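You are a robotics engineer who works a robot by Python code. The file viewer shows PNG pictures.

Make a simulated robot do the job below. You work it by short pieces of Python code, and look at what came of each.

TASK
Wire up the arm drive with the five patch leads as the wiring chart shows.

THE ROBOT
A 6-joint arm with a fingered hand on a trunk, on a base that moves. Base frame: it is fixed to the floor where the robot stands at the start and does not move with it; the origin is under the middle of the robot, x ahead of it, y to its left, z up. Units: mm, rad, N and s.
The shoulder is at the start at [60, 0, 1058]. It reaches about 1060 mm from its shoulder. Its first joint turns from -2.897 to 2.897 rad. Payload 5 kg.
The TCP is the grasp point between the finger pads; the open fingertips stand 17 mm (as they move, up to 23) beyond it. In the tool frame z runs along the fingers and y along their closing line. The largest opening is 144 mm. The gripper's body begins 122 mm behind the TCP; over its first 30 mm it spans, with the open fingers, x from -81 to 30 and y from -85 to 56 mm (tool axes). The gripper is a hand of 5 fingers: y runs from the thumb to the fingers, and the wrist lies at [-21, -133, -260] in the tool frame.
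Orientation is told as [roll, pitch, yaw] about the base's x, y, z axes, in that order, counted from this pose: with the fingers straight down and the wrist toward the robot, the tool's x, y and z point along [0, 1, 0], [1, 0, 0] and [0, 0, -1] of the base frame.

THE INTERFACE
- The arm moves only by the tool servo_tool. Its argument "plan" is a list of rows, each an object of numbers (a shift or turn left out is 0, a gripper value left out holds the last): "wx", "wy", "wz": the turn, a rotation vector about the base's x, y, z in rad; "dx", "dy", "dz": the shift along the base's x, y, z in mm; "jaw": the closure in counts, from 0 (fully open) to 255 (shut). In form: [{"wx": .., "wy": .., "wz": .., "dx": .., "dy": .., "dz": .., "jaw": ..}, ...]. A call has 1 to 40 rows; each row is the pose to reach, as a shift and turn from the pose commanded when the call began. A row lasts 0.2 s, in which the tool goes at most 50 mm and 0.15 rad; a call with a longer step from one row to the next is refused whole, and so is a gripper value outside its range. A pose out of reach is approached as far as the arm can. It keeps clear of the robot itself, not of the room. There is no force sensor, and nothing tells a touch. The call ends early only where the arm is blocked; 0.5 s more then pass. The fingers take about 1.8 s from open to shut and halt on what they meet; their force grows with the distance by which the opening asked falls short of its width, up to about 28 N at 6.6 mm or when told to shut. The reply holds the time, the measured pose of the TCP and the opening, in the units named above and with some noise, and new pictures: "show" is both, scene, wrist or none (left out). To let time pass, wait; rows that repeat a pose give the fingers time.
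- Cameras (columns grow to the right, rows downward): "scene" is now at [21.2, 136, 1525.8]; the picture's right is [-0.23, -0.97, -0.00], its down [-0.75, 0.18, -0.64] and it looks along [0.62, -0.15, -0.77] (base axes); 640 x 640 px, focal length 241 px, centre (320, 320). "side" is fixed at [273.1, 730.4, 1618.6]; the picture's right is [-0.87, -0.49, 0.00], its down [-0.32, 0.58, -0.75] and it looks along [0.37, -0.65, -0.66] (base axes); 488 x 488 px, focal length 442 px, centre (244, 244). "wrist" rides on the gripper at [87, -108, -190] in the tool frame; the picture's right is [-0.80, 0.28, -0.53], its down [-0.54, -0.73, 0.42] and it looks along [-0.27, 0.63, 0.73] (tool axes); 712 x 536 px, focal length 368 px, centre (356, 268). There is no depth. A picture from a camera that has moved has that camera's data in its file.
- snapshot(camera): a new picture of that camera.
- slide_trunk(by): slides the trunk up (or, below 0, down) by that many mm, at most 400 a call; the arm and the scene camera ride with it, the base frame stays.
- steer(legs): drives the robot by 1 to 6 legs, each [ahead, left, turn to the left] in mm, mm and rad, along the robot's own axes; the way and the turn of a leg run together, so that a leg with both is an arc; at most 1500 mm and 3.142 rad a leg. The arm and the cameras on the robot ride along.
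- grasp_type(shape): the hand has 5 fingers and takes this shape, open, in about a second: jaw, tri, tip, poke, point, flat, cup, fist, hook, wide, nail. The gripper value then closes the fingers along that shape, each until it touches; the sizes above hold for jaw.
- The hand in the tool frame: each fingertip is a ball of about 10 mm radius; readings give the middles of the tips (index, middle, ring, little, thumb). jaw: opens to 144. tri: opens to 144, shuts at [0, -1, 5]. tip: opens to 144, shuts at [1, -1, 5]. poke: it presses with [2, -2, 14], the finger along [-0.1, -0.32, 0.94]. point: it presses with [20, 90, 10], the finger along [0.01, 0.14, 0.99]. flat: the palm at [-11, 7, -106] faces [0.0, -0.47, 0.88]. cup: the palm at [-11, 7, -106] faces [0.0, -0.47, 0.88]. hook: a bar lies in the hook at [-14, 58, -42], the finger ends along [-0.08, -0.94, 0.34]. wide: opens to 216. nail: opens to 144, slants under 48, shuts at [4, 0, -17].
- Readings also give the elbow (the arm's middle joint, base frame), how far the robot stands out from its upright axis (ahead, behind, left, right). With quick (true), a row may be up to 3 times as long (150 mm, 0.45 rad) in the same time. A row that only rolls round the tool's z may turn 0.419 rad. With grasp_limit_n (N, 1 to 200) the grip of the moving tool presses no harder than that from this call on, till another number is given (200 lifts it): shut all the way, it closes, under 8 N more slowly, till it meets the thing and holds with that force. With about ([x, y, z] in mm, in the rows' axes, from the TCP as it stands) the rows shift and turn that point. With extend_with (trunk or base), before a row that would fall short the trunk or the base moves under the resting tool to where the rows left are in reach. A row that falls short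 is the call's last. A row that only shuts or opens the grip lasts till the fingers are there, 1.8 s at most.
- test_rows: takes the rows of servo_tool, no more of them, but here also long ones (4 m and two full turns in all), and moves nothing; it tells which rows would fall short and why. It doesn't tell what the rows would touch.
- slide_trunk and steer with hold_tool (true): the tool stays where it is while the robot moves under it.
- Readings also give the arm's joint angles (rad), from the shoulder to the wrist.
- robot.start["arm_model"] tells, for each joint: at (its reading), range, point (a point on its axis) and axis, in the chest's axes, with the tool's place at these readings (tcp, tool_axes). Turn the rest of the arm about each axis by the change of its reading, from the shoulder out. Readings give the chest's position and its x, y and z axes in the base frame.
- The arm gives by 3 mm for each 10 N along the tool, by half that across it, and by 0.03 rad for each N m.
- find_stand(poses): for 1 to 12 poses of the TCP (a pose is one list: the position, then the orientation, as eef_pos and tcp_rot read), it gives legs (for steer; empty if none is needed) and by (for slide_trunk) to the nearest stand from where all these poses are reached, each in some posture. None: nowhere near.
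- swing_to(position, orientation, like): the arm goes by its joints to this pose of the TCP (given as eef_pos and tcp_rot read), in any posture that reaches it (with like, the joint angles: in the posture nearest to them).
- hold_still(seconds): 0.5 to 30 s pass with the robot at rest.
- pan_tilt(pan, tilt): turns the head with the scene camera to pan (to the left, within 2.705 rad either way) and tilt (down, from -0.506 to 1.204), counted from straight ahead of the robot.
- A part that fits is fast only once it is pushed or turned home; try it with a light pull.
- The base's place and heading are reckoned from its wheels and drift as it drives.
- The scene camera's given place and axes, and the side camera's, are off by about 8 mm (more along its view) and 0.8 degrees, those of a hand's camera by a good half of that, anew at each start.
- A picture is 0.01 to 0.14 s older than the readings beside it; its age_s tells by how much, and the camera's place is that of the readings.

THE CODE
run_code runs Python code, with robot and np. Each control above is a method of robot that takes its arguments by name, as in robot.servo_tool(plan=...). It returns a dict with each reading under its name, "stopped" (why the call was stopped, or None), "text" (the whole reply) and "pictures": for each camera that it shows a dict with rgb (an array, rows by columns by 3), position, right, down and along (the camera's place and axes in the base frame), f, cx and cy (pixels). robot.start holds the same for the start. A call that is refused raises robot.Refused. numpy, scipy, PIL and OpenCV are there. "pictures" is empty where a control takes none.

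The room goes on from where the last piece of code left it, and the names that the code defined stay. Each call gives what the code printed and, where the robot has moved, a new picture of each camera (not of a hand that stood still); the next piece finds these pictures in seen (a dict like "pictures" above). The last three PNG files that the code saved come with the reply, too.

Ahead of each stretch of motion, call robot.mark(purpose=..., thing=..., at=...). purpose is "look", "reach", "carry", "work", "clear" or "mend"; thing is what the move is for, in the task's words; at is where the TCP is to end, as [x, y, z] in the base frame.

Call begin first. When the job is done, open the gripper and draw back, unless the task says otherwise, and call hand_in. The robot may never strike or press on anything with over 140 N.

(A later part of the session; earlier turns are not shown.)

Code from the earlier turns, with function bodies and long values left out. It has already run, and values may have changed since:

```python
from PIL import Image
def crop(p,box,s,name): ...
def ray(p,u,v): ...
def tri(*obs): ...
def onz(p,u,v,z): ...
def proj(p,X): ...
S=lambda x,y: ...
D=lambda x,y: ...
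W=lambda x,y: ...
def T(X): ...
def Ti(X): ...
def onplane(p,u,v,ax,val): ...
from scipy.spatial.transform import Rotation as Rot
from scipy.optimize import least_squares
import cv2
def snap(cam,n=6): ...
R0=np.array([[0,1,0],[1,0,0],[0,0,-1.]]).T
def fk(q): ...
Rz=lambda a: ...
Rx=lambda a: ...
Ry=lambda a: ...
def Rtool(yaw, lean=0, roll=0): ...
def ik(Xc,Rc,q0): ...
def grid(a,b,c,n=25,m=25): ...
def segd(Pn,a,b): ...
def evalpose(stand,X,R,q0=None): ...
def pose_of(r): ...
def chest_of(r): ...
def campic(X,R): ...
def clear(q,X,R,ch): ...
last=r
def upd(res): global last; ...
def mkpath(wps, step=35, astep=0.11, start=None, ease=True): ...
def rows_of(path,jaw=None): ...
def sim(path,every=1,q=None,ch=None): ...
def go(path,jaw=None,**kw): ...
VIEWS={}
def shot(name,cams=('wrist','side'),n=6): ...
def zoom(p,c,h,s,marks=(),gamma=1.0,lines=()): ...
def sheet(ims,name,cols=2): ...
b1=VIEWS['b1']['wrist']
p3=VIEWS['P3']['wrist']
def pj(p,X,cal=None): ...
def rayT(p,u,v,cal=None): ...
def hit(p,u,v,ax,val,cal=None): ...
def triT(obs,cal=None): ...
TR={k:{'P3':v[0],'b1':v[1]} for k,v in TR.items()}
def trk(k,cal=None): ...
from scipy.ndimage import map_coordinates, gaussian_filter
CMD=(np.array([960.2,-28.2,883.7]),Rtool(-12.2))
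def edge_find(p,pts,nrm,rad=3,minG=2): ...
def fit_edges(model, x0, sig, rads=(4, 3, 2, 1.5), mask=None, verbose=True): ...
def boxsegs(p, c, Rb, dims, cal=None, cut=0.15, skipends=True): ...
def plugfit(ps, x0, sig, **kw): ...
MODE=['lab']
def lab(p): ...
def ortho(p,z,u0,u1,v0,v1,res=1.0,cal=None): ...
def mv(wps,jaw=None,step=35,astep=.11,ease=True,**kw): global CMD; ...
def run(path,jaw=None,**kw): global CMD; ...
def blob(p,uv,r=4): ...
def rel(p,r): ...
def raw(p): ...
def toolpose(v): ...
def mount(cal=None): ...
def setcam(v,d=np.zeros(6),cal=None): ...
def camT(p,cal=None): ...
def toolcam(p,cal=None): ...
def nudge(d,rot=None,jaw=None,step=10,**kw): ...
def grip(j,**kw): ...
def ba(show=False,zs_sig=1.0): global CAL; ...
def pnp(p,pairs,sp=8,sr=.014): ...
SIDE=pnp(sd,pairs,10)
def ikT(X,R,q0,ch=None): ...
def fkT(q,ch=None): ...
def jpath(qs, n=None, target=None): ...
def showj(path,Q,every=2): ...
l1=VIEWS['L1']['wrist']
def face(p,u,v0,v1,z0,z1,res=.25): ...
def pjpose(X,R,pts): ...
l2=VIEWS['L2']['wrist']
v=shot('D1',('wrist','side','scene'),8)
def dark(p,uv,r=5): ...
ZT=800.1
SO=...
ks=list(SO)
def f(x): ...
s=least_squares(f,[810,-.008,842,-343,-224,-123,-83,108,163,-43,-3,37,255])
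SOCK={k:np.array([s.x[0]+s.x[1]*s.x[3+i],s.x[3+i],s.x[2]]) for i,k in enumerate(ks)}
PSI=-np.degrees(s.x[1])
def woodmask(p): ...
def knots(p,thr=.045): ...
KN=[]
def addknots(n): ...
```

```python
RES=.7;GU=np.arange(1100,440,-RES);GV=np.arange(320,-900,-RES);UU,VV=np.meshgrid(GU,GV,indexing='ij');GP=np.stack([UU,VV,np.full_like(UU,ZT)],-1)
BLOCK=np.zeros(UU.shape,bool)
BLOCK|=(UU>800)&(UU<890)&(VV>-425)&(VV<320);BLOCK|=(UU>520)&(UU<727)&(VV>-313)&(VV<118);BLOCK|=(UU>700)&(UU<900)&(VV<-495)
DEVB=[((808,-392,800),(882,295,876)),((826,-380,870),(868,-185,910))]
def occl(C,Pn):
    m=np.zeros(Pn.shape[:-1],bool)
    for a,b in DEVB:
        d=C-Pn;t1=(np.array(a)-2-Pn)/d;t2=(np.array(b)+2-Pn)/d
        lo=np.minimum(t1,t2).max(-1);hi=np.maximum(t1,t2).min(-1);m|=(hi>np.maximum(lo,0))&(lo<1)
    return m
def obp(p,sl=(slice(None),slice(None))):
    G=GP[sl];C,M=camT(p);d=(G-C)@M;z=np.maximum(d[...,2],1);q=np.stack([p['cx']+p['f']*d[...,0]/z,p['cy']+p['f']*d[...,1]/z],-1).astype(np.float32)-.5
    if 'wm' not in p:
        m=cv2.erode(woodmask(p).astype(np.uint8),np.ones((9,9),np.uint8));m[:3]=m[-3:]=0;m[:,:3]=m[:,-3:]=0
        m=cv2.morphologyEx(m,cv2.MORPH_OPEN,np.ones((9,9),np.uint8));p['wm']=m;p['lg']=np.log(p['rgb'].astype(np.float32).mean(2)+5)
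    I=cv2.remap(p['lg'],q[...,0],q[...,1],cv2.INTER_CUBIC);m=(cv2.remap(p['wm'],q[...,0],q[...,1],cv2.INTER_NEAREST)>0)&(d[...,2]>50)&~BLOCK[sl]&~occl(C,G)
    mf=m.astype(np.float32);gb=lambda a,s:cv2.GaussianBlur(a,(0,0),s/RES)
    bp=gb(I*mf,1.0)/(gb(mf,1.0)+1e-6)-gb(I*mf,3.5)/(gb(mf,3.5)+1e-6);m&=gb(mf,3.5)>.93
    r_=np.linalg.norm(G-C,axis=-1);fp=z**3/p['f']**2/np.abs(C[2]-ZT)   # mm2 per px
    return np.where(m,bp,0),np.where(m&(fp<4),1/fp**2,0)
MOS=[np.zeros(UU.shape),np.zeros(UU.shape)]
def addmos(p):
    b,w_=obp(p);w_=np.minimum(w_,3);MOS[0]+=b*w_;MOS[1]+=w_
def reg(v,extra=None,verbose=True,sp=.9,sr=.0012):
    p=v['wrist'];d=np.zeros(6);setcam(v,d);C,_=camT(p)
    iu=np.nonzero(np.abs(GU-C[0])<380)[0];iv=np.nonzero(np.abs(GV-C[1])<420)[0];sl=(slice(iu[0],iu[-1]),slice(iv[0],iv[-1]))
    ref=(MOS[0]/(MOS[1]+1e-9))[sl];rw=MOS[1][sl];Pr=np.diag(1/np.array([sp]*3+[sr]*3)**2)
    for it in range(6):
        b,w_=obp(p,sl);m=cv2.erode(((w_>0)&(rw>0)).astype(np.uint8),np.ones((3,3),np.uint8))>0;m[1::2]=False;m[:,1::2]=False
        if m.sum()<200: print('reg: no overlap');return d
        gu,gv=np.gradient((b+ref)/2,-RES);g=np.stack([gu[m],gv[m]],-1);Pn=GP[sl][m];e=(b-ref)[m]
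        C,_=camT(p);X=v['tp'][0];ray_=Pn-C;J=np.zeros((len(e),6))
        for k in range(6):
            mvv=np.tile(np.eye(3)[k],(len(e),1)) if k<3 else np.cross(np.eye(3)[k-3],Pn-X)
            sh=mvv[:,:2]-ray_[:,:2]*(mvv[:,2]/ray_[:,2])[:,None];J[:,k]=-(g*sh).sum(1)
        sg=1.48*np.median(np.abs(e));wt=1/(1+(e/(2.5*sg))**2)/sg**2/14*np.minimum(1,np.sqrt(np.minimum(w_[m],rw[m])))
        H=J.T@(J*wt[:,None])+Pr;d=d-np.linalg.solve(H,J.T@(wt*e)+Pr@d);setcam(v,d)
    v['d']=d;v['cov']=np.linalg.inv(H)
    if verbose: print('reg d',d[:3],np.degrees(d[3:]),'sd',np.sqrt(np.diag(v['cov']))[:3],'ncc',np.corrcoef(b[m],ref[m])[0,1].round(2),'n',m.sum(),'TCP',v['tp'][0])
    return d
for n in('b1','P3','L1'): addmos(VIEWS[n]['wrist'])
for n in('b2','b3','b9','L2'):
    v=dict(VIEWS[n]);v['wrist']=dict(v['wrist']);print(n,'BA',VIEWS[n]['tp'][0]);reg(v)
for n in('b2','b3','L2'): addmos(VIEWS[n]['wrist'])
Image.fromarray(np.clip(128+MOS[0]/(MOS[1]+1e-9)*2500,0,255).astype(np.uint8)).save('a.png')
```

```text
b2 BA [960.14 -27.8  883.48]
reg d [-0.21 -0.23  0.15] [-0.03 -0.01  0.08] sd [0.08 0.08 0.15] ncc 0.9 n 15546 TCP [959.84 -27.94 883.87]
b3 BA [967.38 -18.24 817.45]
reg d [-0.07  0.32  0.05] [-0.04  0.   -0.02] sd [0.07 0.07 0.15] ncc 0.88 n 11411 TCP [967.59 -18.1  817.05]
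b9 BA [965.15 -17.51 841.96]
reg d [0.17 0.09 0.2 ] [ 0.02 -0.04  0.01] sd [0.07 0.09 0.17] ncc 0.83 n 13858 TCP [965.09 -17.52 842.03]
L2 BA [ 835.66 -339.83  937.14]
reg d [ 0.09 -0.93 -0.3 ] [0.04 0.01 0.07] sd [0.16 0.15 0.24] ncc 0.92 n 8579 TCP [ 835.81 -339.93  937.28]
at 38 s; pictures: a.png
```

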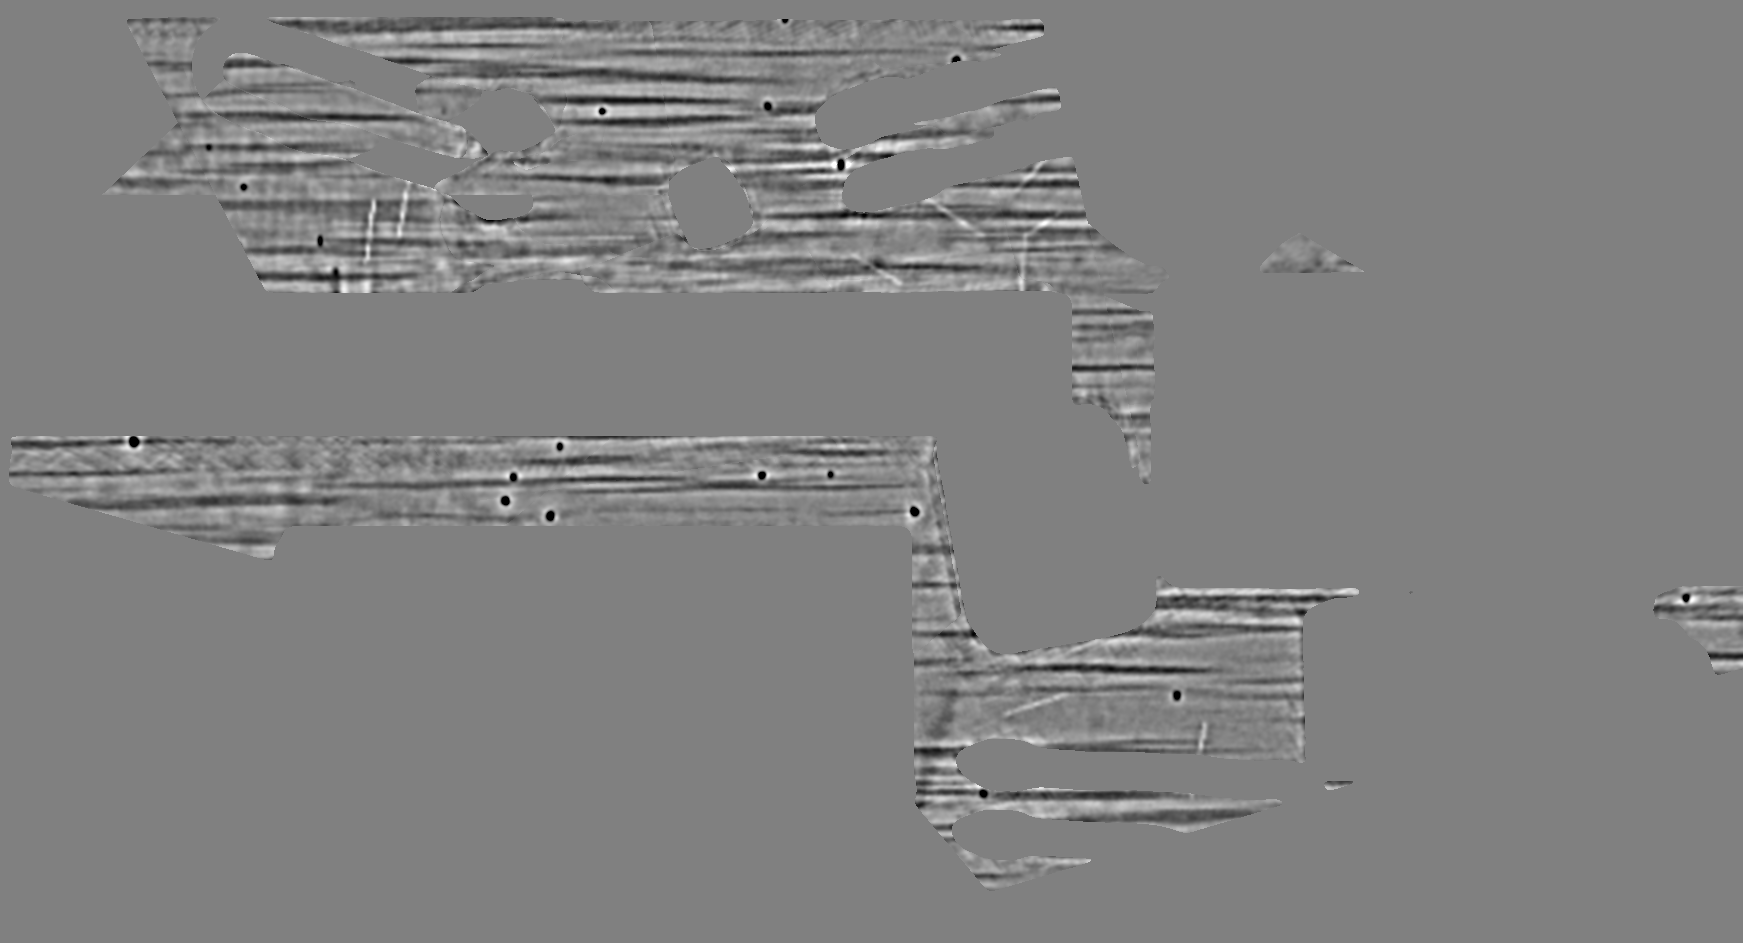

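```python
reg(VIEWS['D1']);d1=VIEWS['D1']['wrist'];reg(VIEWS['b1t']);b1t=VIEWS['b1t']['wrist']
MODE[0]='chroma'
PL=[26.4,12,12]
xw2,m=plugfit([b1t,p3],[972,-293,ZT+6,105,0,0]+PL,[5,5,.1,5,.01,.01,.1,.1,.1])
xw1,m1=plugfit([b1t,p3],[1018,-281,ZT+6,105,0,0]+PL,[5,5,.1,5,.01,.01,.1,.1,.1])
sd=VIEWS['D1']['side'];sd['CM']=SIDE
def outline(p,x): return [pj(p,x[:3]+E@(Rz(x[3])@Ry(-x[4])@Rx(x[5])).T) for E in boxsegs(p,x[:3],Rz(x[3])@Ry(-x[4])@Rx(x[5]),x[6:9],cut=0)]
sheet([zoom(p,pj(p,xw2[:3]),40,7,lines=outline(p,xw1)+outline(p,xw2)) for p in(b1t,d1,sd)],'a.png')
for uv in[(177.3,190.3),(183.2,197),(180,205),(177,212),(177.3,220),(160,236.8),(108.8,221.7),(102.5,220.5)]: print(uv,hit(sd,*uv,2,ZT+4))
print(hit(d1,313.5,438,2,ZT+8),hit(d1,305,407,2,ZT+4),hit(d1,317,457,2,ZT+8),hit(d1,320.5,311,2,ZT+2))
```

```text
reg d [-0.06 -0.82 -0.52] [0.04 0.01 0.02] sd [0.03 0.03 0.04] ncc 0.98 n 14839 TCP [ 835.67 -339.86  937.08]
reg d [-0.34 -0.03 -0.46] [ 0.08  0.04 -0.01] sd [0.22 0.17 0.11] ncc 0.95 n 34793 TCP [ 892.33 -157.9  1130.59]
fit [ 971.69 -295.9   806.12  104.97   -0.      0.     26.42   12.04   12.01] n 40 med px 0.14
fit [1017.69 -283.68  806.12  105.05   -0.      0.     26.42   12.61   12.01] n 36 med px 0.13
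(177.3, 190.3) [ 977.36 -361.57  804.1 ]
(183.2, 197) [ 944.73 -334.71  804.1 ]
(180, 205) [ 936.81 -293.89  804.1 ]
(177, 212) [ 930.72 -259.45  804.1 ]
(177.3, 220) [ 913.76 -225.17  804.1 ]
(160, 236.8) [ 927.76 -141.61  804.1 ]
(108.8, 221.7) [1098.52 -153.9   804.1 ]
(102.5, 220.5) [1118.81 -152.83  804.1 ]
[ 971.45 -356.42  808.1 ] [ 947.92 -334.95  804.1 ] [ 986.03 -369.61  808.1 ] [ 917.9 -234.3  802.1]
at 38 s; pictures: a.png
```

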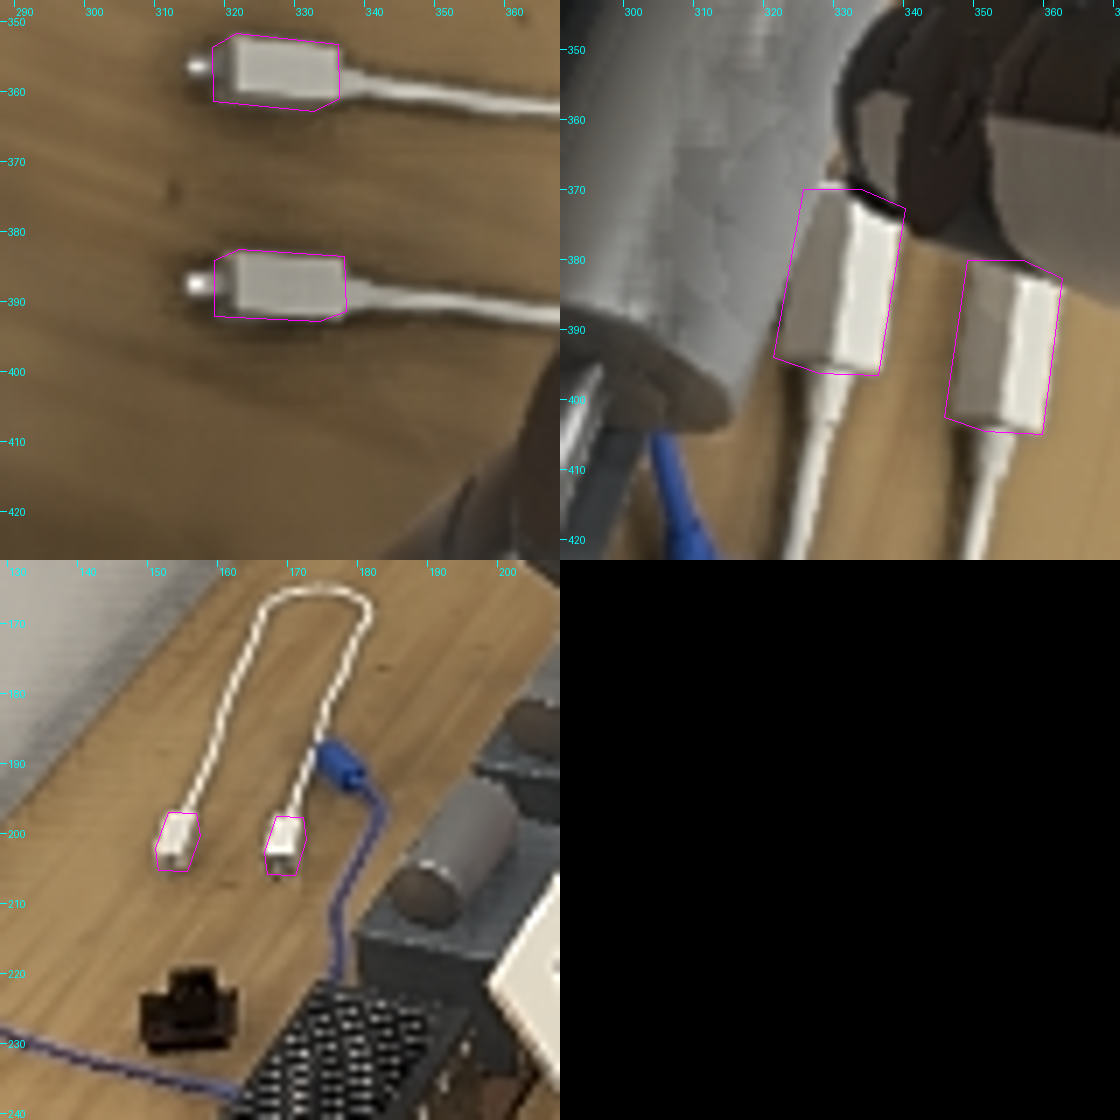

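```python
def grasp_pose(x,opt,lean,back=4,roll=-2,h=0):
    hd=x[3];dv=Rz(hd)@[1,0,0];R=Rtool(hd-90 if opt=='A' else hd+90,lean,roll)
    G=np.array([x[0],x[1],ZT+11.7+h])-back*dv
    return G-R@[0.6,0,5.3],R
GW=grasp_pose(xw2,'A',-6);print(GW[0])
robot.mark(purpose='reach',thing='white lead, first plug',at=list(Ti(GW[0])))
path=mkpath([((900,-322,958),Rtool(62,-15)),((962,-303,900),Rtool(24,-7,-2)),(GW[0]+[0,0,35],GW[1]),(GW[0]+[0,0,6],GW[1])],step=30,start=CMD);sim(path,2)
```

```text
[ 972.55 -299.86  817.13]
0 [ 844. -338.  943.] [ 0.7   0.49  1.94 -1.89 -1.25  0.54] 0 {'chart2': (159, 122, 168)}
2 [ 862. -333.  952.] [ 0.65  0.47  1.93 -1.88 -1.17  0.68] 0 {'chart1': (177, 148, 106)}
4 [ 885. -326.  957.] [ 0.6   0.46  1.91 -1.89 -1.07  0.86] 0 {'chart1': (178, 161, 78)}
6 [ 910. -319.  957.] [ 0.54  0.47  1.89 -1.89 -0.92  1.04] 0 {'chart1': (176, 172, 66)}
8 [ 934. -312.  941.] [ 0.49  0.5   1.9  -1.83 -0.74  1.14] 0 {'chart1': (162, 168, 86)}
10 [ 954. -305.  915.] [ 0.44  0.55  1.9  -1.73 -0.57  1.18] 0 {'chart1': (148, 158, 120)}
12 [ 968. -301.  882.] [ 0.4   0.61  1.9  -1.55 -0.43  1.11] 0 {}
14 [ 973. -300.  840.] [ 0.38  0.7   1.89 -1.27 -0.37  0.88] 0 {'chart1': (119, 154, 183)}
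15 [ 973. -300.  823.] [ 0.38  0.74  1.88 -1.18 -0.37  0.79] 0 {'chart1': (113, 158, 191)}
at 38 s; pictures: none, as the robot has not moved
```

```python
n=len(path[1]);run(path,jaw=[185]*(n//2)+[213]*(n-n//2))
def look(name,cams=('wrist','side'),n=4,add=False):
    v=shot(name,cams,n)
    if 'side' in v: v['side']['CM']=SIDE
    reg(v)
    if add: addmos(v['wrist'])
    return v
v=look('w1',add=True);p=v['wrist'];X,R=v['tp'];print(last['fingertips'])
MODE[0]='chroma'
x,m=plugfit([p,b1t],xw2,[3,3,.1,5,.01,.01,.1,.1,.1],mask=lambda q,a:(a[:,0]<335)|(a[:,1]<358)|(q is not p))
print('plug in tool',R.T@(x[:3]-X))
zoom(p,(340,345),(60,55),9,marks=pj(p,X+np.array(last['fingertips'])[[0,4]]@R.T),gamma=.7,lines=outline(p,x)).save('a.png')
```

```text
t 41.8 stop None X [ 975.  -297.9  822. ] rpy [-5.7 -1.9 15.3] w 20.9 tips [0.8, 20.0, 5.8] [0.2, -23.5, 4.4] q [0.377, 0.738, 0.0, 1.869, -1.218, -0.377, 0.831] chestz 1178.8
   err [ 2.4  2.  -1.1] [0.29 0.18 0.13]
reg d [-1.25 -0.73 -0.36] [-0.02 -0.03  0.08] sd [0.08 0.07 0.11] ncc 0.92 n 16366 TCP [ 973.17 -299.83  822.52]
[[0.8, 20.0, 5.8], [-13.6, -5.4, -66.9], [-34.5, -10.6, -77.8], [-50.9, -11.9, -88.4], [0.2, -23.5, 4.4]]
fit [ 971.49 -296.02  806.14  108.13   -0.      0.     27.47   12.37   12.04] n 63 med px 0.12
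plug in tool [ 5.72 -1.16 15.87]
at 42 s; pictures: scene, wrist, side, a.png
```

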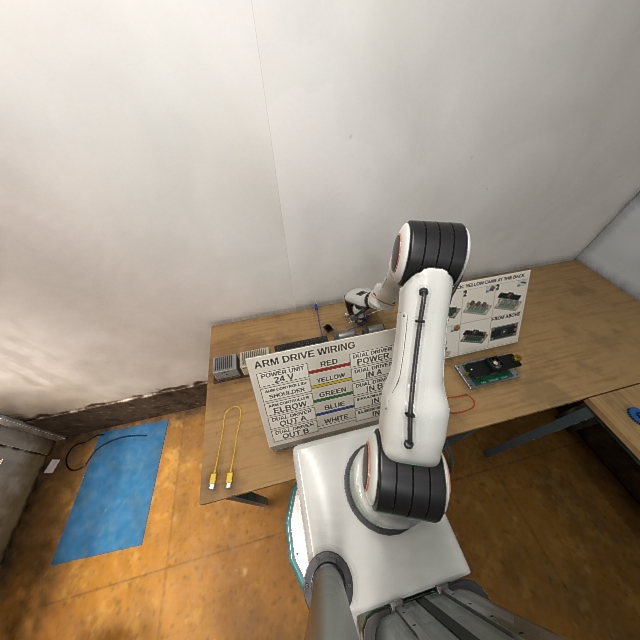

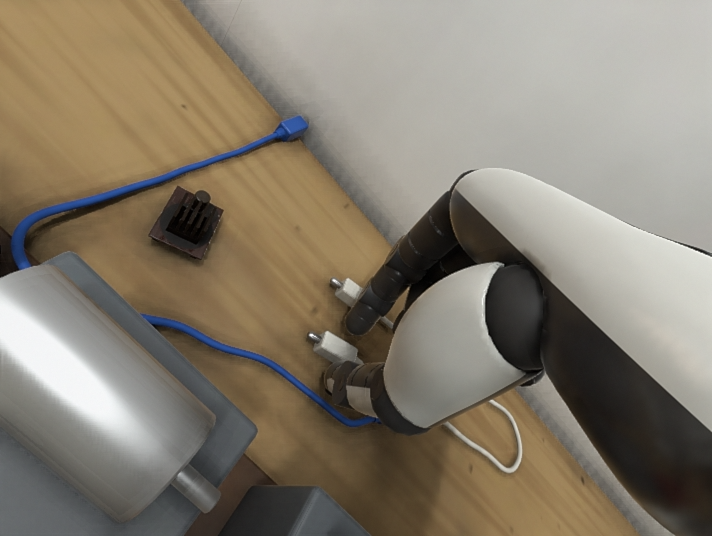

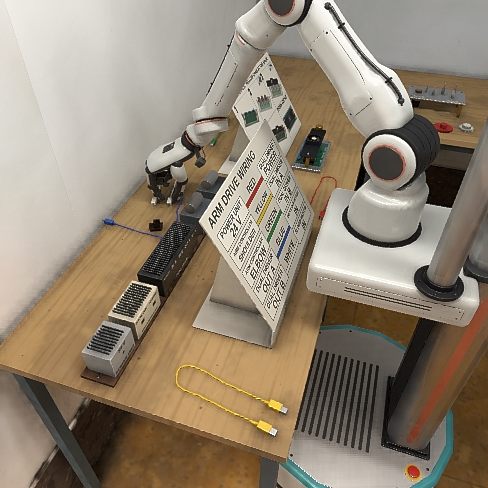

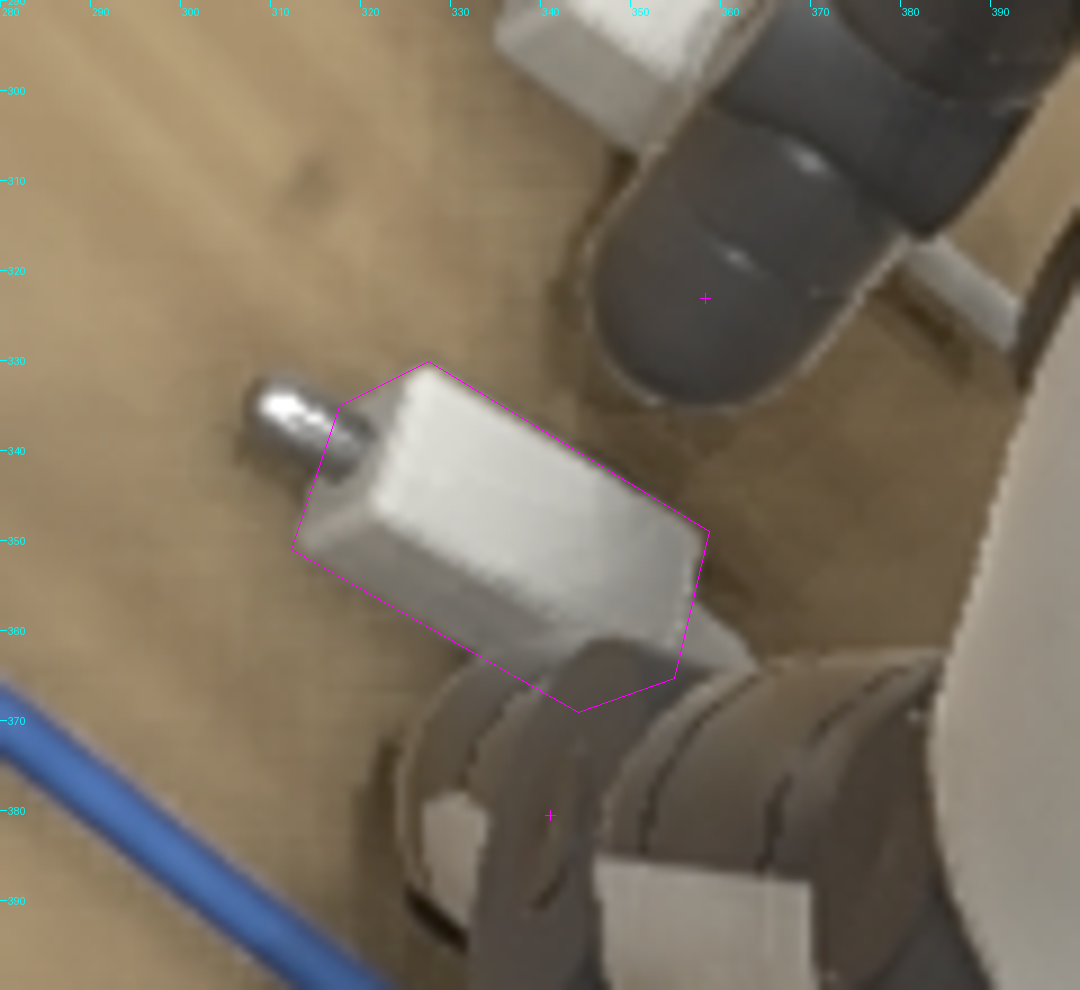

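```python
nudge([0,0,-6.4],rot=[0,0,1.7],step=4)
v=look('w2');print(last['fingertips'])
grip(255,grasp_limit_n=6)
v=look('w3');print(last['fingertips'])
def tipm(v): return pj(toolcam(v['wrist']),np.array(v['r']['fingertips'])[[0,4]])
sheet([zoom(VIEWS[n]['wrist'],(340,350),(45,45),7,gamma=.7,marks=tipm(VIEWS[n])) for n in('w2','w3')],'a.png')
```

```text
t 42.7 stop None X [ 974.1 -298.5  818.3] rpy [-5.7 -1.8 16.8] w 21.0 tips [0.8, 20.0, 5.8] [-0.7, -22.2, 3.7] q [0.38, 0.75, 0.0, 1.857, -1.258, -0.391, 0.852] chestz 1178.9
   err [1.6 1.4 1.6] [ 0.26  0.3  -0.08]
reg d [-1.56  0.01 -0.43] [-0.   -0.05  0.02] sd [0.02 0.03 0.03] ncc 0.97 n 22134 TCP [ 972.58 -298.7   818.8 ]
[[0.8, 20.0, 5.8], [-13.6, -5.4, -66.9], [-34.5, -10.6, -77.8], [-50.9, -11.9, -88.4], [-0.7, -22.2, 3.7]]
t 44.2 stop None X [ 973.8 -298.9  818.2] rpy [-5.7 -1.7 16.8] w 7.3 tips [1.8, 12.1, 5.8] [0.3, -16.8, 4.8] q [0.38, 0.75, 0.0, 1.857, -1.262, -0.389, 0.853] chestz 1178.8
   err [1.2 1.  1.5] [ 0.22  0.41 -0.08]
reg d [-1.63  0.03 -0.35] [ 0.03 -0.03 -0.02] sd [0.02 0.03 0.03] ncc 0.96 n 22381 TCP [ 972.06 -299.14  818.74]
[[1.8, 12.1, 5.8], [-13.8, -5.9, -75.5], [-35.3, -10.4, -86.2], [-51.5, -10.1, -94.1], [0.3, -16.8, 4.8]]
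at 44 s; pictures: scene, wrist, side, a.png
```

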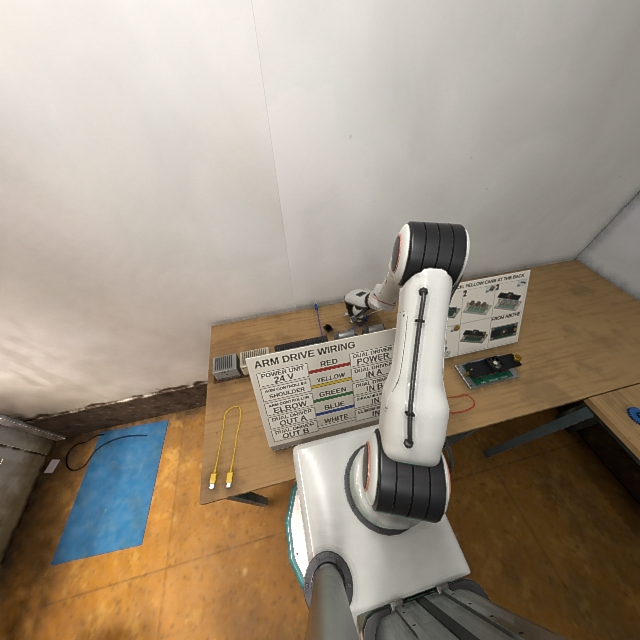

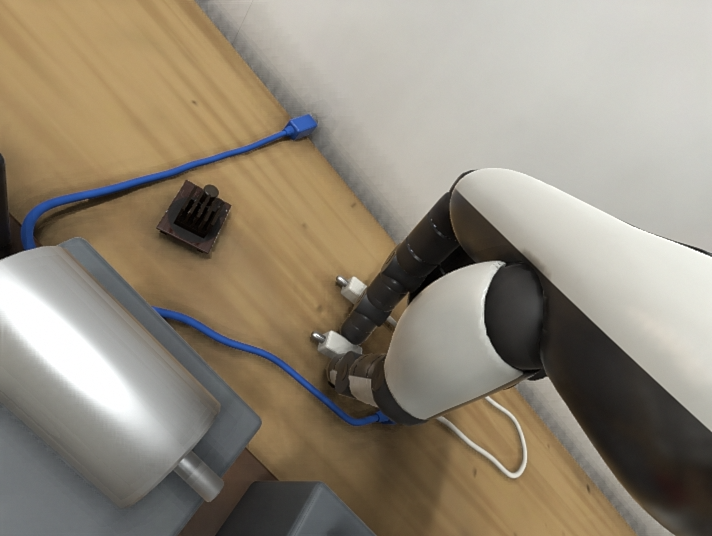

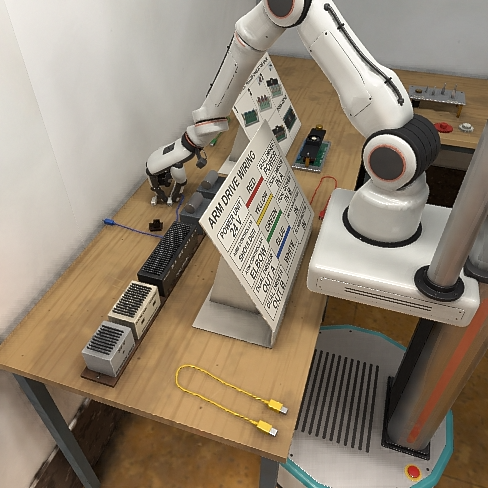

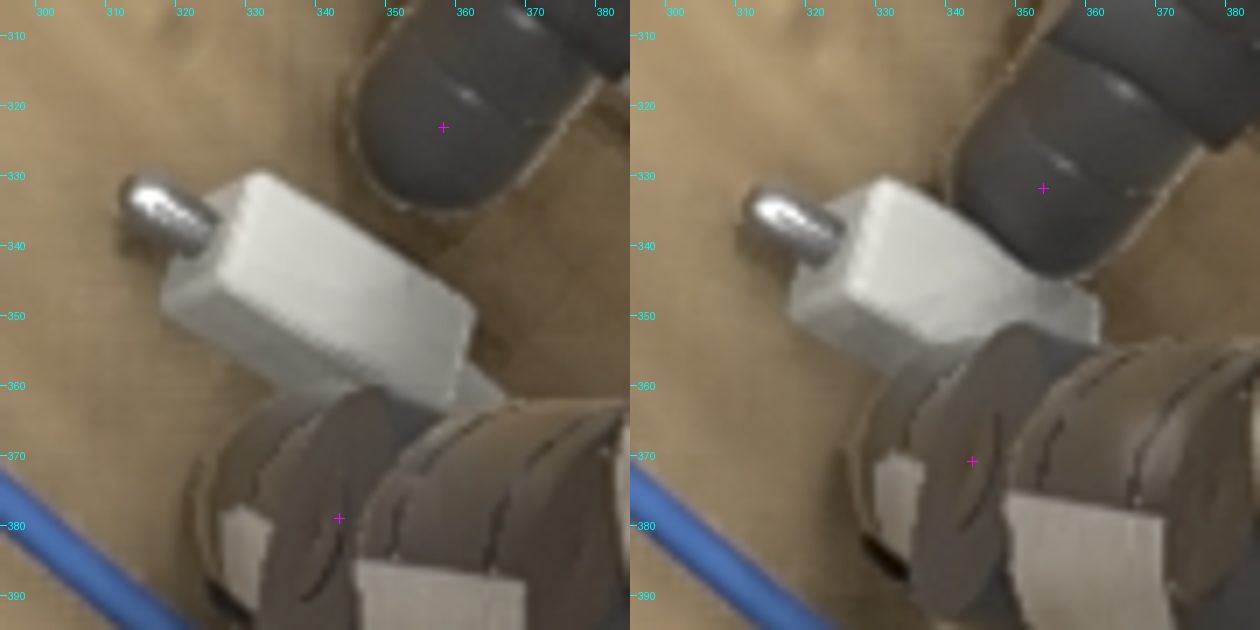

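```python
grip(255,grasp_limit_n=200)
v=look('w4',n=2);print(last['fingertips'])
robot.mark(purpose='carry',thing='white lead to the dual driver OUT B',at=list(Ti([795,-123,852])))
nudge([0,0,18],step=8)
v=shot('w5',n=2);print(last['fingertips'])
def ingrip(n): return zoom(VIEWS[n]['wrist'],(340,350),(40,40),7,gamma=.7,marks=tipm(VIEWS[n]))
sheet([ingrip(n) for n in('w3','w4','w5')]+[zoom(v['side'],(168,190),(28,28),10)],'a.png')
```

```text
t 44.9 stop None X [ 973.8 -298.8  818. ] rpy [-5.7 -1.7 16.8] w 5.7 tips [2.0, 11.2, 5.4] [-0.9, -16.1, 3.9] q [0.38, 0.75, 0.0, 1.857, -1.26, -0.391, 0.852] chestz 1178.8
   err [1.2 1.1 1.3] [ 0.22  0.41 -0.08]
reg d [-1.73 -0.03 -0.45] [ 0.01 -0.04 -0.03] sd [0.02 0.03 0.03] ncc 0.96 n 22201 TCP [ 972.12 -299.04  818.54]
[[2.0, 11.2, 5.4], [-12.0, -2.9, -81.8], [-35.8, -7.4, -90.7], [-52.4, -8.4, -98.7], [-0.9, -16.1, 3.9]]
t 46.0 stop None X [ 972.1 -297.3  834.8] rpy [-5.6 -1.8 16.7] w 5.1 tips [1.9, 11.3, 5.9] [-0.9, -16.1, 3.9] q [0.382, 0.714, 0.0, 1.871, -1.319, -0.389, 0.915] chestz 1178.8
   err [-0.4  2.6  0.1] [ 0.31  0.32 -0.13]
[[1.9, 11.3, 5.9], [-12.6, -3.0, -82.7], [-36.1, -6.2, -92.4], [-53.3, -8.7, -99.3], [-0.9, -16.1, 3.9]]
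at 46 s; pictures: scene, wrist, side, a.png
```

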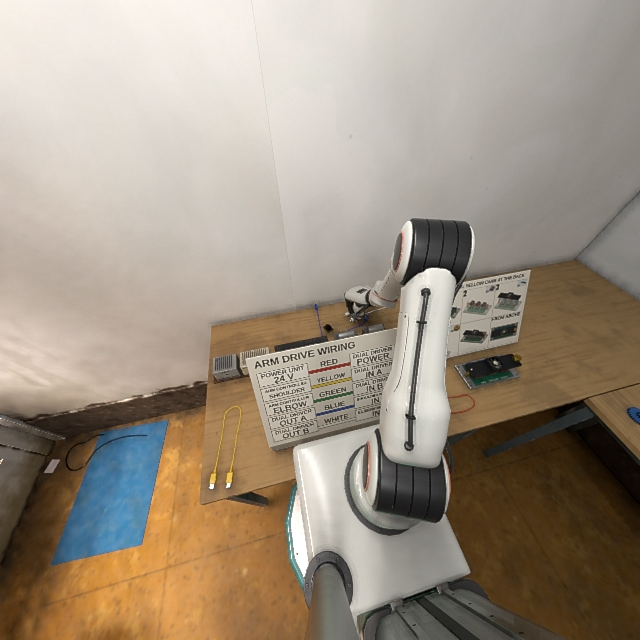

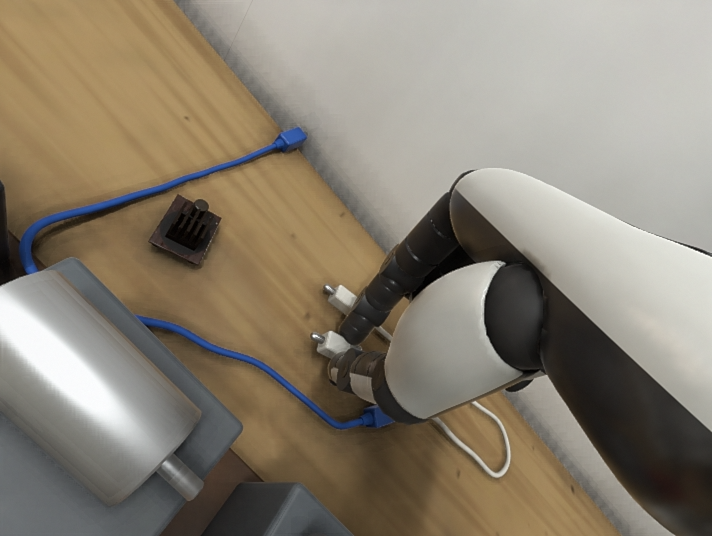

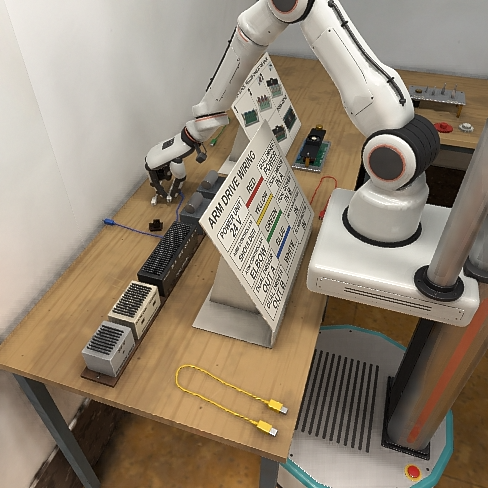

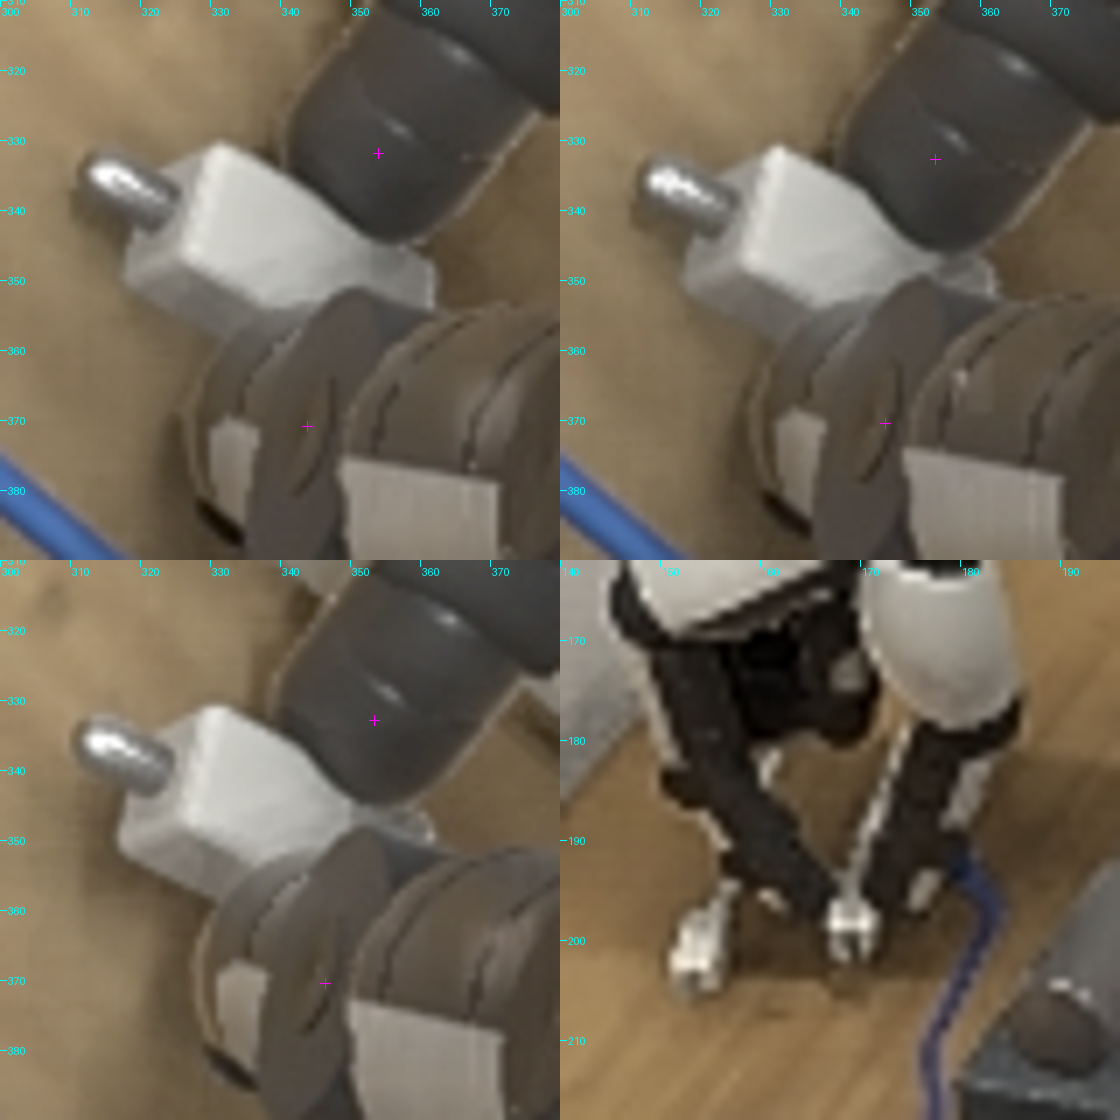

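```python
def pinseg(p,x,s0=3,s1=7.5,r=2.5):
    Rb=Rz(x[3])@Ry(-x[4])@Rx(x[5]);a=Rb[:,0];C,_=camT(p);A=x[:3]+a*(13.2+s0);B=x[:3]+a*(13.2+s1)
    n=np.cross(a,A-C);n/=np.linalg.norm(n);return [pj(p,[A+k*r*n,B+k*r*n]) for k in(-1,1)]
# plug pose in the tool frame at the grasp, from the table plane
v=VIEWS['w4'];p=v['wrist'];X,R=v['tp']
def freemask(q,a):
    # keep edge points that are not on or next to the dark fingers
    return (np.linalg.norm(a-[354,332],axis=1)>17)&~((a[:,1]>349.5)&(a[:,0]>330))
MODE[0]='chroma'
x,m=plugfit([p],[971.5,-296,ZT+6,107,0,0,26.6,12,12],[2,2,.05,3,.01,.01,.1,.1,.1],mask=freemask,rads=(2,1.5))
Rb=Rz(x[3]);PH=(R.T@(x[:3]-X),R.T@Rb);print(PH)
for s_ in(8,9,10,11): print(s_,pj(p,x[:3]+Rb[:,0]*(13.3+s_)))
zoom(p,(335,345),(32,28),14,gamma=.7,lines=outline(p,x)+pinseg(p,x,0,9)).save('a.png')
def ins_pose(sock,gap,PH,roll=0,lead=13.3+9):
    Rp=Rz(PSI)@Rx(roll);R=Rp@PH[1].T;c=sock-Rp[:,0]*(gap+lead);return c-R@PH[0],R
IP=ins_pose(SOCK['outB'],9,PH);print(IP[0],Rot.from_matrix(IP[1]@R0.T).as_euler('xyz',degrees=True))
q0=np.array(last['joint angles'])
W=[((968,-290,900),Rtool(8,-6,-2),[.35,.55,0,1.9,-1.5,-.3,1.2]),((880,-205,950),Rtool(-45,-6,-2),[0,.4,0,2.1,-1.3,.4,1.8]),(IP[0]+[10,-4,72],Rtool(-86,-6,-2),[-.3,.4,0,2.1,-1.1,.9,2.3]),(IP[0]+[0,0,25],IP[1],[-.3,.6,0,2.1,-1.1,1,2.3]),(*IP,[-.3,.6,0,2.1,-1.1,1,2.3])]
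qs=[q0]+[ikT(*w_)[0] for w_ in W];print(np.array(qs))
path,Q=jpath(qs);showj(path,Q)
```

```text
fit [ 969.66 -296.04  806.1   107.79    0.     -0.     26.6    11.97   12.  ] n 15 med px 0.06
(array([ 4.8 , -1.85, 11.97]), array([[ 0.99, -0.02, -0.1 ],
       [-0.02, -1.  ,  0.03],
       [-0.1 , -0.03, -0.99]]))
8 [314.56 334.2 ]
9 [313.34 333.43]
10 [312.11 332.66]
11 [310.89 331.89]
[ 776.15 -125.19  854.43] [ -5.73  -1.69 -90.45]
[[ 0.38  0.71  0.    1.87 -1.32 -0.39  0.92]
 [ 0.33  0.54  0.    1.97 -1.41 -0.24  1.1 ]
 [-0.11  0.3   0.    2.18 -1.38  0.73  1.67]
 [-0.36  0.4   0.    2.1  -1.07  1.28  1.96]
 [-0.36  0.51  0.    2.09 -1.03  1.22  2.1 ]
 [-0.36  0.57  0.    2.08 -1.04  1.17  2.15]]
0 [ 972. -300.  845.] [-6. -2. 16.] [ 0.38  0.69  1.88 -1.33 -0.38  0.94] {'chart1': (122, 156, 179)}
2 [ 972. -299.  864.] [-7. -2. 15.] [ 0.37  0.64  1.91 -1.36 -0.35  0.98] {}
4 [ 970. -296.  882.] [-7. -2. 13.] [ 0.35  0.59  1.93 -1.39 -0.31  1.03] {}
6 [ 968. -291.  898.] [-6. -2.  9.] [ 0.33  0.54  1.96 -1.41 -0.25  1.1 ] {}
8 [ 962. -282.  911.] [-5. -2.  3.] [ 0.3   0.49  2.   -1.41 -0.16  1.17] {}
10 [ 951. -267.  922.] [-5. -1. -6.] [ 0.23  0.44  2.05 -1.4  -0.02  1.27] {}
12 [ 934. -249.  931.] [ -5.   0. -16.] [ 0.15  0.38  2.1  -1.4   0.17  1.37] {}
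14 [ 913. -230.  939.] [ -5.   0. -27.] [ 0.05  0.33  2.14 -1.39  0.39  1.49] {}
16 [ 891. -214.  946.] [ -6.  -1. -38.] [-0.05  0.3   2.17 -1.38  0.6   1.6 ] {}
18 [ 873. -199.  951.] [ -6.  -3. -49.] [-0.14  0.3   2.18 -1.36  0.8   1.7 ] {}
20 [ 843. -174.  949.] [ -5.  -3. -64.] [-0.24  0.32  2.15 -1.26  1.03  1.8 ] {'chart1': (129, 118, 202)}
22 [ 807. -145.  940.] [ -6.  -2. -77.] [-0.32  0.36  2.12 -1.14  1.21  1.88] {'chart1': (124, 104, 202)}
24 [ 787. -130.  927.] [ -6.  -2. -85.] [-0.36  0.4   2.1  -1.07  1.28  1.95] {'chart1': (117, 96, 201)}
26 [ 781. -126.  906.] [ -6.  -2. -89.] [-0.36  0.45  2.09 -1.04  1.26  2.03] {'chart1': (107, 96, 204)}
28 [ 776. -125.  882.] [ -6.  -2. -90.] [-0.36  0.5   2.09 -1.03  1.22  2.09] {'chart1': (96, 97, 209)}
30 [ 776. -125.  863.] [ -6.  -2. -91.] [-0.36  0.55  2.08 -1.03  1.19  2.13] {'chart1': (88, 99, 215)}
31 [ 776. -125.  854.] [ -6.  -2. -90.] [-0.36  0.57  2.08 -1.04  1.17  2.15] {'chart1': (85, 99, 218)}
at 46 s; pictures: a.png
```

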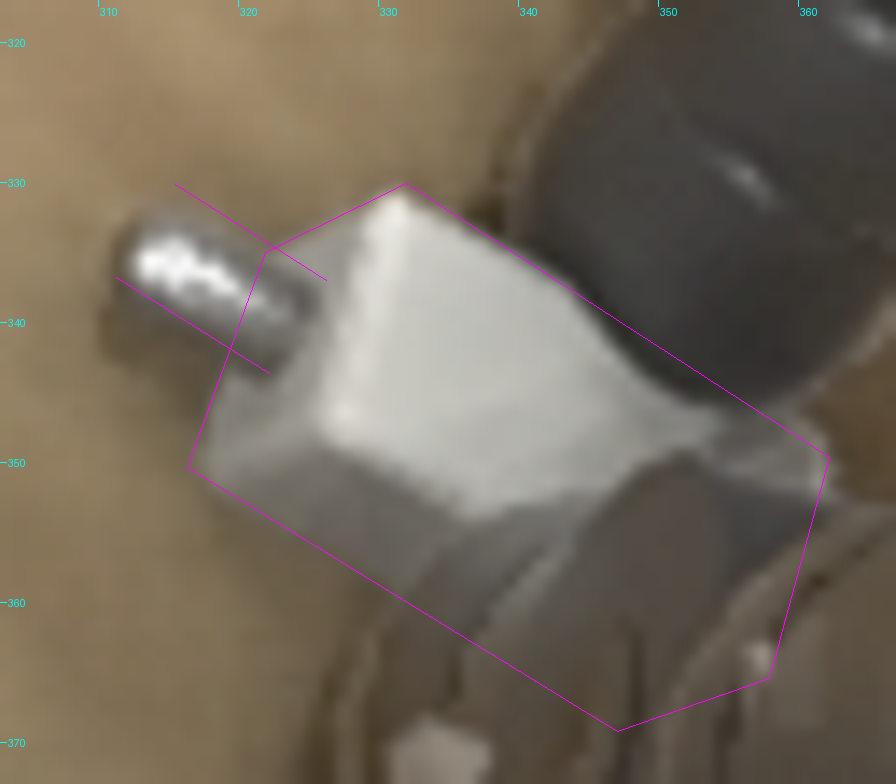

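```python
def rounded(p,c,Rb,E,h,r):
    # pull a sharp silhouette edge in to that of an edge rounded by r
    ax=np.argmax(np.abs(E[1]-E[0]));E=E.copy();sg=np.sign(E[0]);sg[ax]=0
    C,_=camT(p);d=Rb.T@(C-c)-E.mean(0);n=np.cross(np.eye(3)[ax],d);n/=np.linalg.norm(n);n*=np.sign(n@sg)
    return E-sg*r+n*r
RND=dict(dims=(26.4,12.4,12.4),r=1.0,pin=(2.5,9.5))
def plug_edges(p,c,Rb,spec):
    h=np.array(spec['dims'])/2;out=[]
    for E in boxsegs(p,c,Rb,spec['dims'],cut=.1):
        E=rounded(p,c,Rb,E,h,spec['r']);n=max(1,int(np.linalg.norm(E[1]-E[0])/2.5))
        out+=[E[0]+np.outer([i/n,(i+1)/n],E[1]-E[0]) for i in range(n)]
    C,_=camT(p);d=Rb.T@(C-c)-[h[0]+5,0,0];d/=np.linalg.norm(d)
    if 'pin' in spec:
        r,l=spec['pin'];n=np.cross([1,0,0],d);n/=np.linalg.norm(n);m_=np.cross(d,n);m_*=np.sign(m_[0]);e=np.array([h[0]+l-r,0,0])
        def cover(E):
            q=E.mean(0)-[h[0],0,0];return abs(q@n)<r+1 and q@m_>-1
        out=[E for E in out if not(cover(E) and E[:,0].min()>h[0]-2)]
        out+=[np.array([[h[0]+a,0,0],[h[0]+b,0,0]])+k*r*n for k in(-1,1) for a,b in((3,5),(5,l-r))]
        an=np.radians([-75,-40,0,40,75]);arc=e+r*(np.outer(np.cos(an),m_)+np.outer(np.sin(an),n));out+=[arc[i:i+2] for i in range(4)]
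    else:
        l,w_,t=spec['nose'];c2=np.array([h[0]+l/2,0,0]);NE=[E+c2 for E in boxsegs(p,c+Rb@c2,Rb,(l,w_,t),cut=.12)];NE=[E for E in NE if E[:,0].max()>h[0]+1]
        hull=cv2.convexHull(pj(p,c+(c2+np.array([[i,j,k] for i in(-1,1) for j in(-1,1) for k in(-1,1)])*[l/2,w_/2,t/2])@Rb.T).astype(np.float32))
        out=[E for E in out if cv2.pointPolygonTest(hull,tuple(map(float,pj(p,c+Rb@E.mean(0)))),True)<-1.5]
        for E in NE:
            E=E.copy();E[:,0]=np.maximum(E[:,0],h[0]+4.5);out.append(E)
    return out
def fingermask(v,grow=2.0):
    t=tipm(v);p=v['wrist']
    def m(q,a):
        di=np.array([.55,-.83]);s_=np.clip((a-t[0])@di,0,60);idx=np.linalg.norm(a-t[0]-s_[:,None]*di,axis=1)<14.5+grow
        top=t[1][1]-20.5-grow;th_=(np.linalg.norm(a-t[1],axis=1)<18+grow)|((a[:,0]>t[1][0]-2)&(a[:,1]>top))
        return ~(idx|th_)
    return m
def handfit(v,PH0,spec,sig=(.5,.7,.7,3,3,1),mode='lab',rads=(3,2,1.5,1.2),mask=None,axes=None):
    p=toolcam(v['wrist']);MODE[0]=mode;c0,Rb0=PH0;Ax=Rb0 if axes is None else axes
    def pose(x): return c0+Ax@x[:3],Rb0@Rz(x[3])@Ry(-x[4])@Rx(x[5])
    ED=plug_edges(p,c0,Rb0,spec)
    def model(x):
        c,Rb=pose(x);return [(p,*pj(p,c+E@Rb.T)) for E in ED]
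    mk=mask or fingermask(v);x=fit_edges(model,np.zeros(6),sig,rads=rads,mask=mk)
    v['lines']=[(A,B) for _,A,B in model(x) if mk(p,np.array([(A+B)/2]))[0]];return pose(x)
def showfit(v,s=12,h=(34,28),c=(335,345),gamma=.7): return zoom(v['wrist'],c,h,s,gamma=gamma,lines=v['lines'])
v=VIEWS['w4'];X,R=v['tp']
PH0=(PH[0]+PH[1]@[0,.7,0],PH[1]@Rz(3.5))
PH4=handfit(v,PH0,RND,sig=(2,2,.05,4,.05,.05));PH4=handfit(v,PH4,RND,sig=(2,2,.05,4,.05,.05),rads=(1.5,1.2))
PH5=handfit(VIEWS['w5'],PH4,RND,rads=(2,1.5,1.2))
sheet([showfit(VIEWS[n],10) for n in('w4','w5')],'a.png')
for ph in(PH4,PH5): print(ph[0],'tip',ph[0]+ph[1][:,0]*22.7,'axis',ph[1][:,0])
```

```text
fit [ 0.45 -1.65  0.    6.32 -0.    0.  ] n 34 med px 0.17
fit [-0.01 -0.04  0.    0.22  0.    0.  ] n 34 med px 0.21
fit [ 0.72  0.27 -0.45 -0.69  9.1   0.53] n 33 med px 0.09
[ 5.37 -0.91 11.94] tip [27.52 -5.25  9.59] axis [ 0.98 -0.19 -0.1 ]
[ 6.06 -1.32 12.31] tip [27.63 -5.24  6.42] axis [ 0.95 -0.17 -0.26]
at 46 s; pictures: a.png
```

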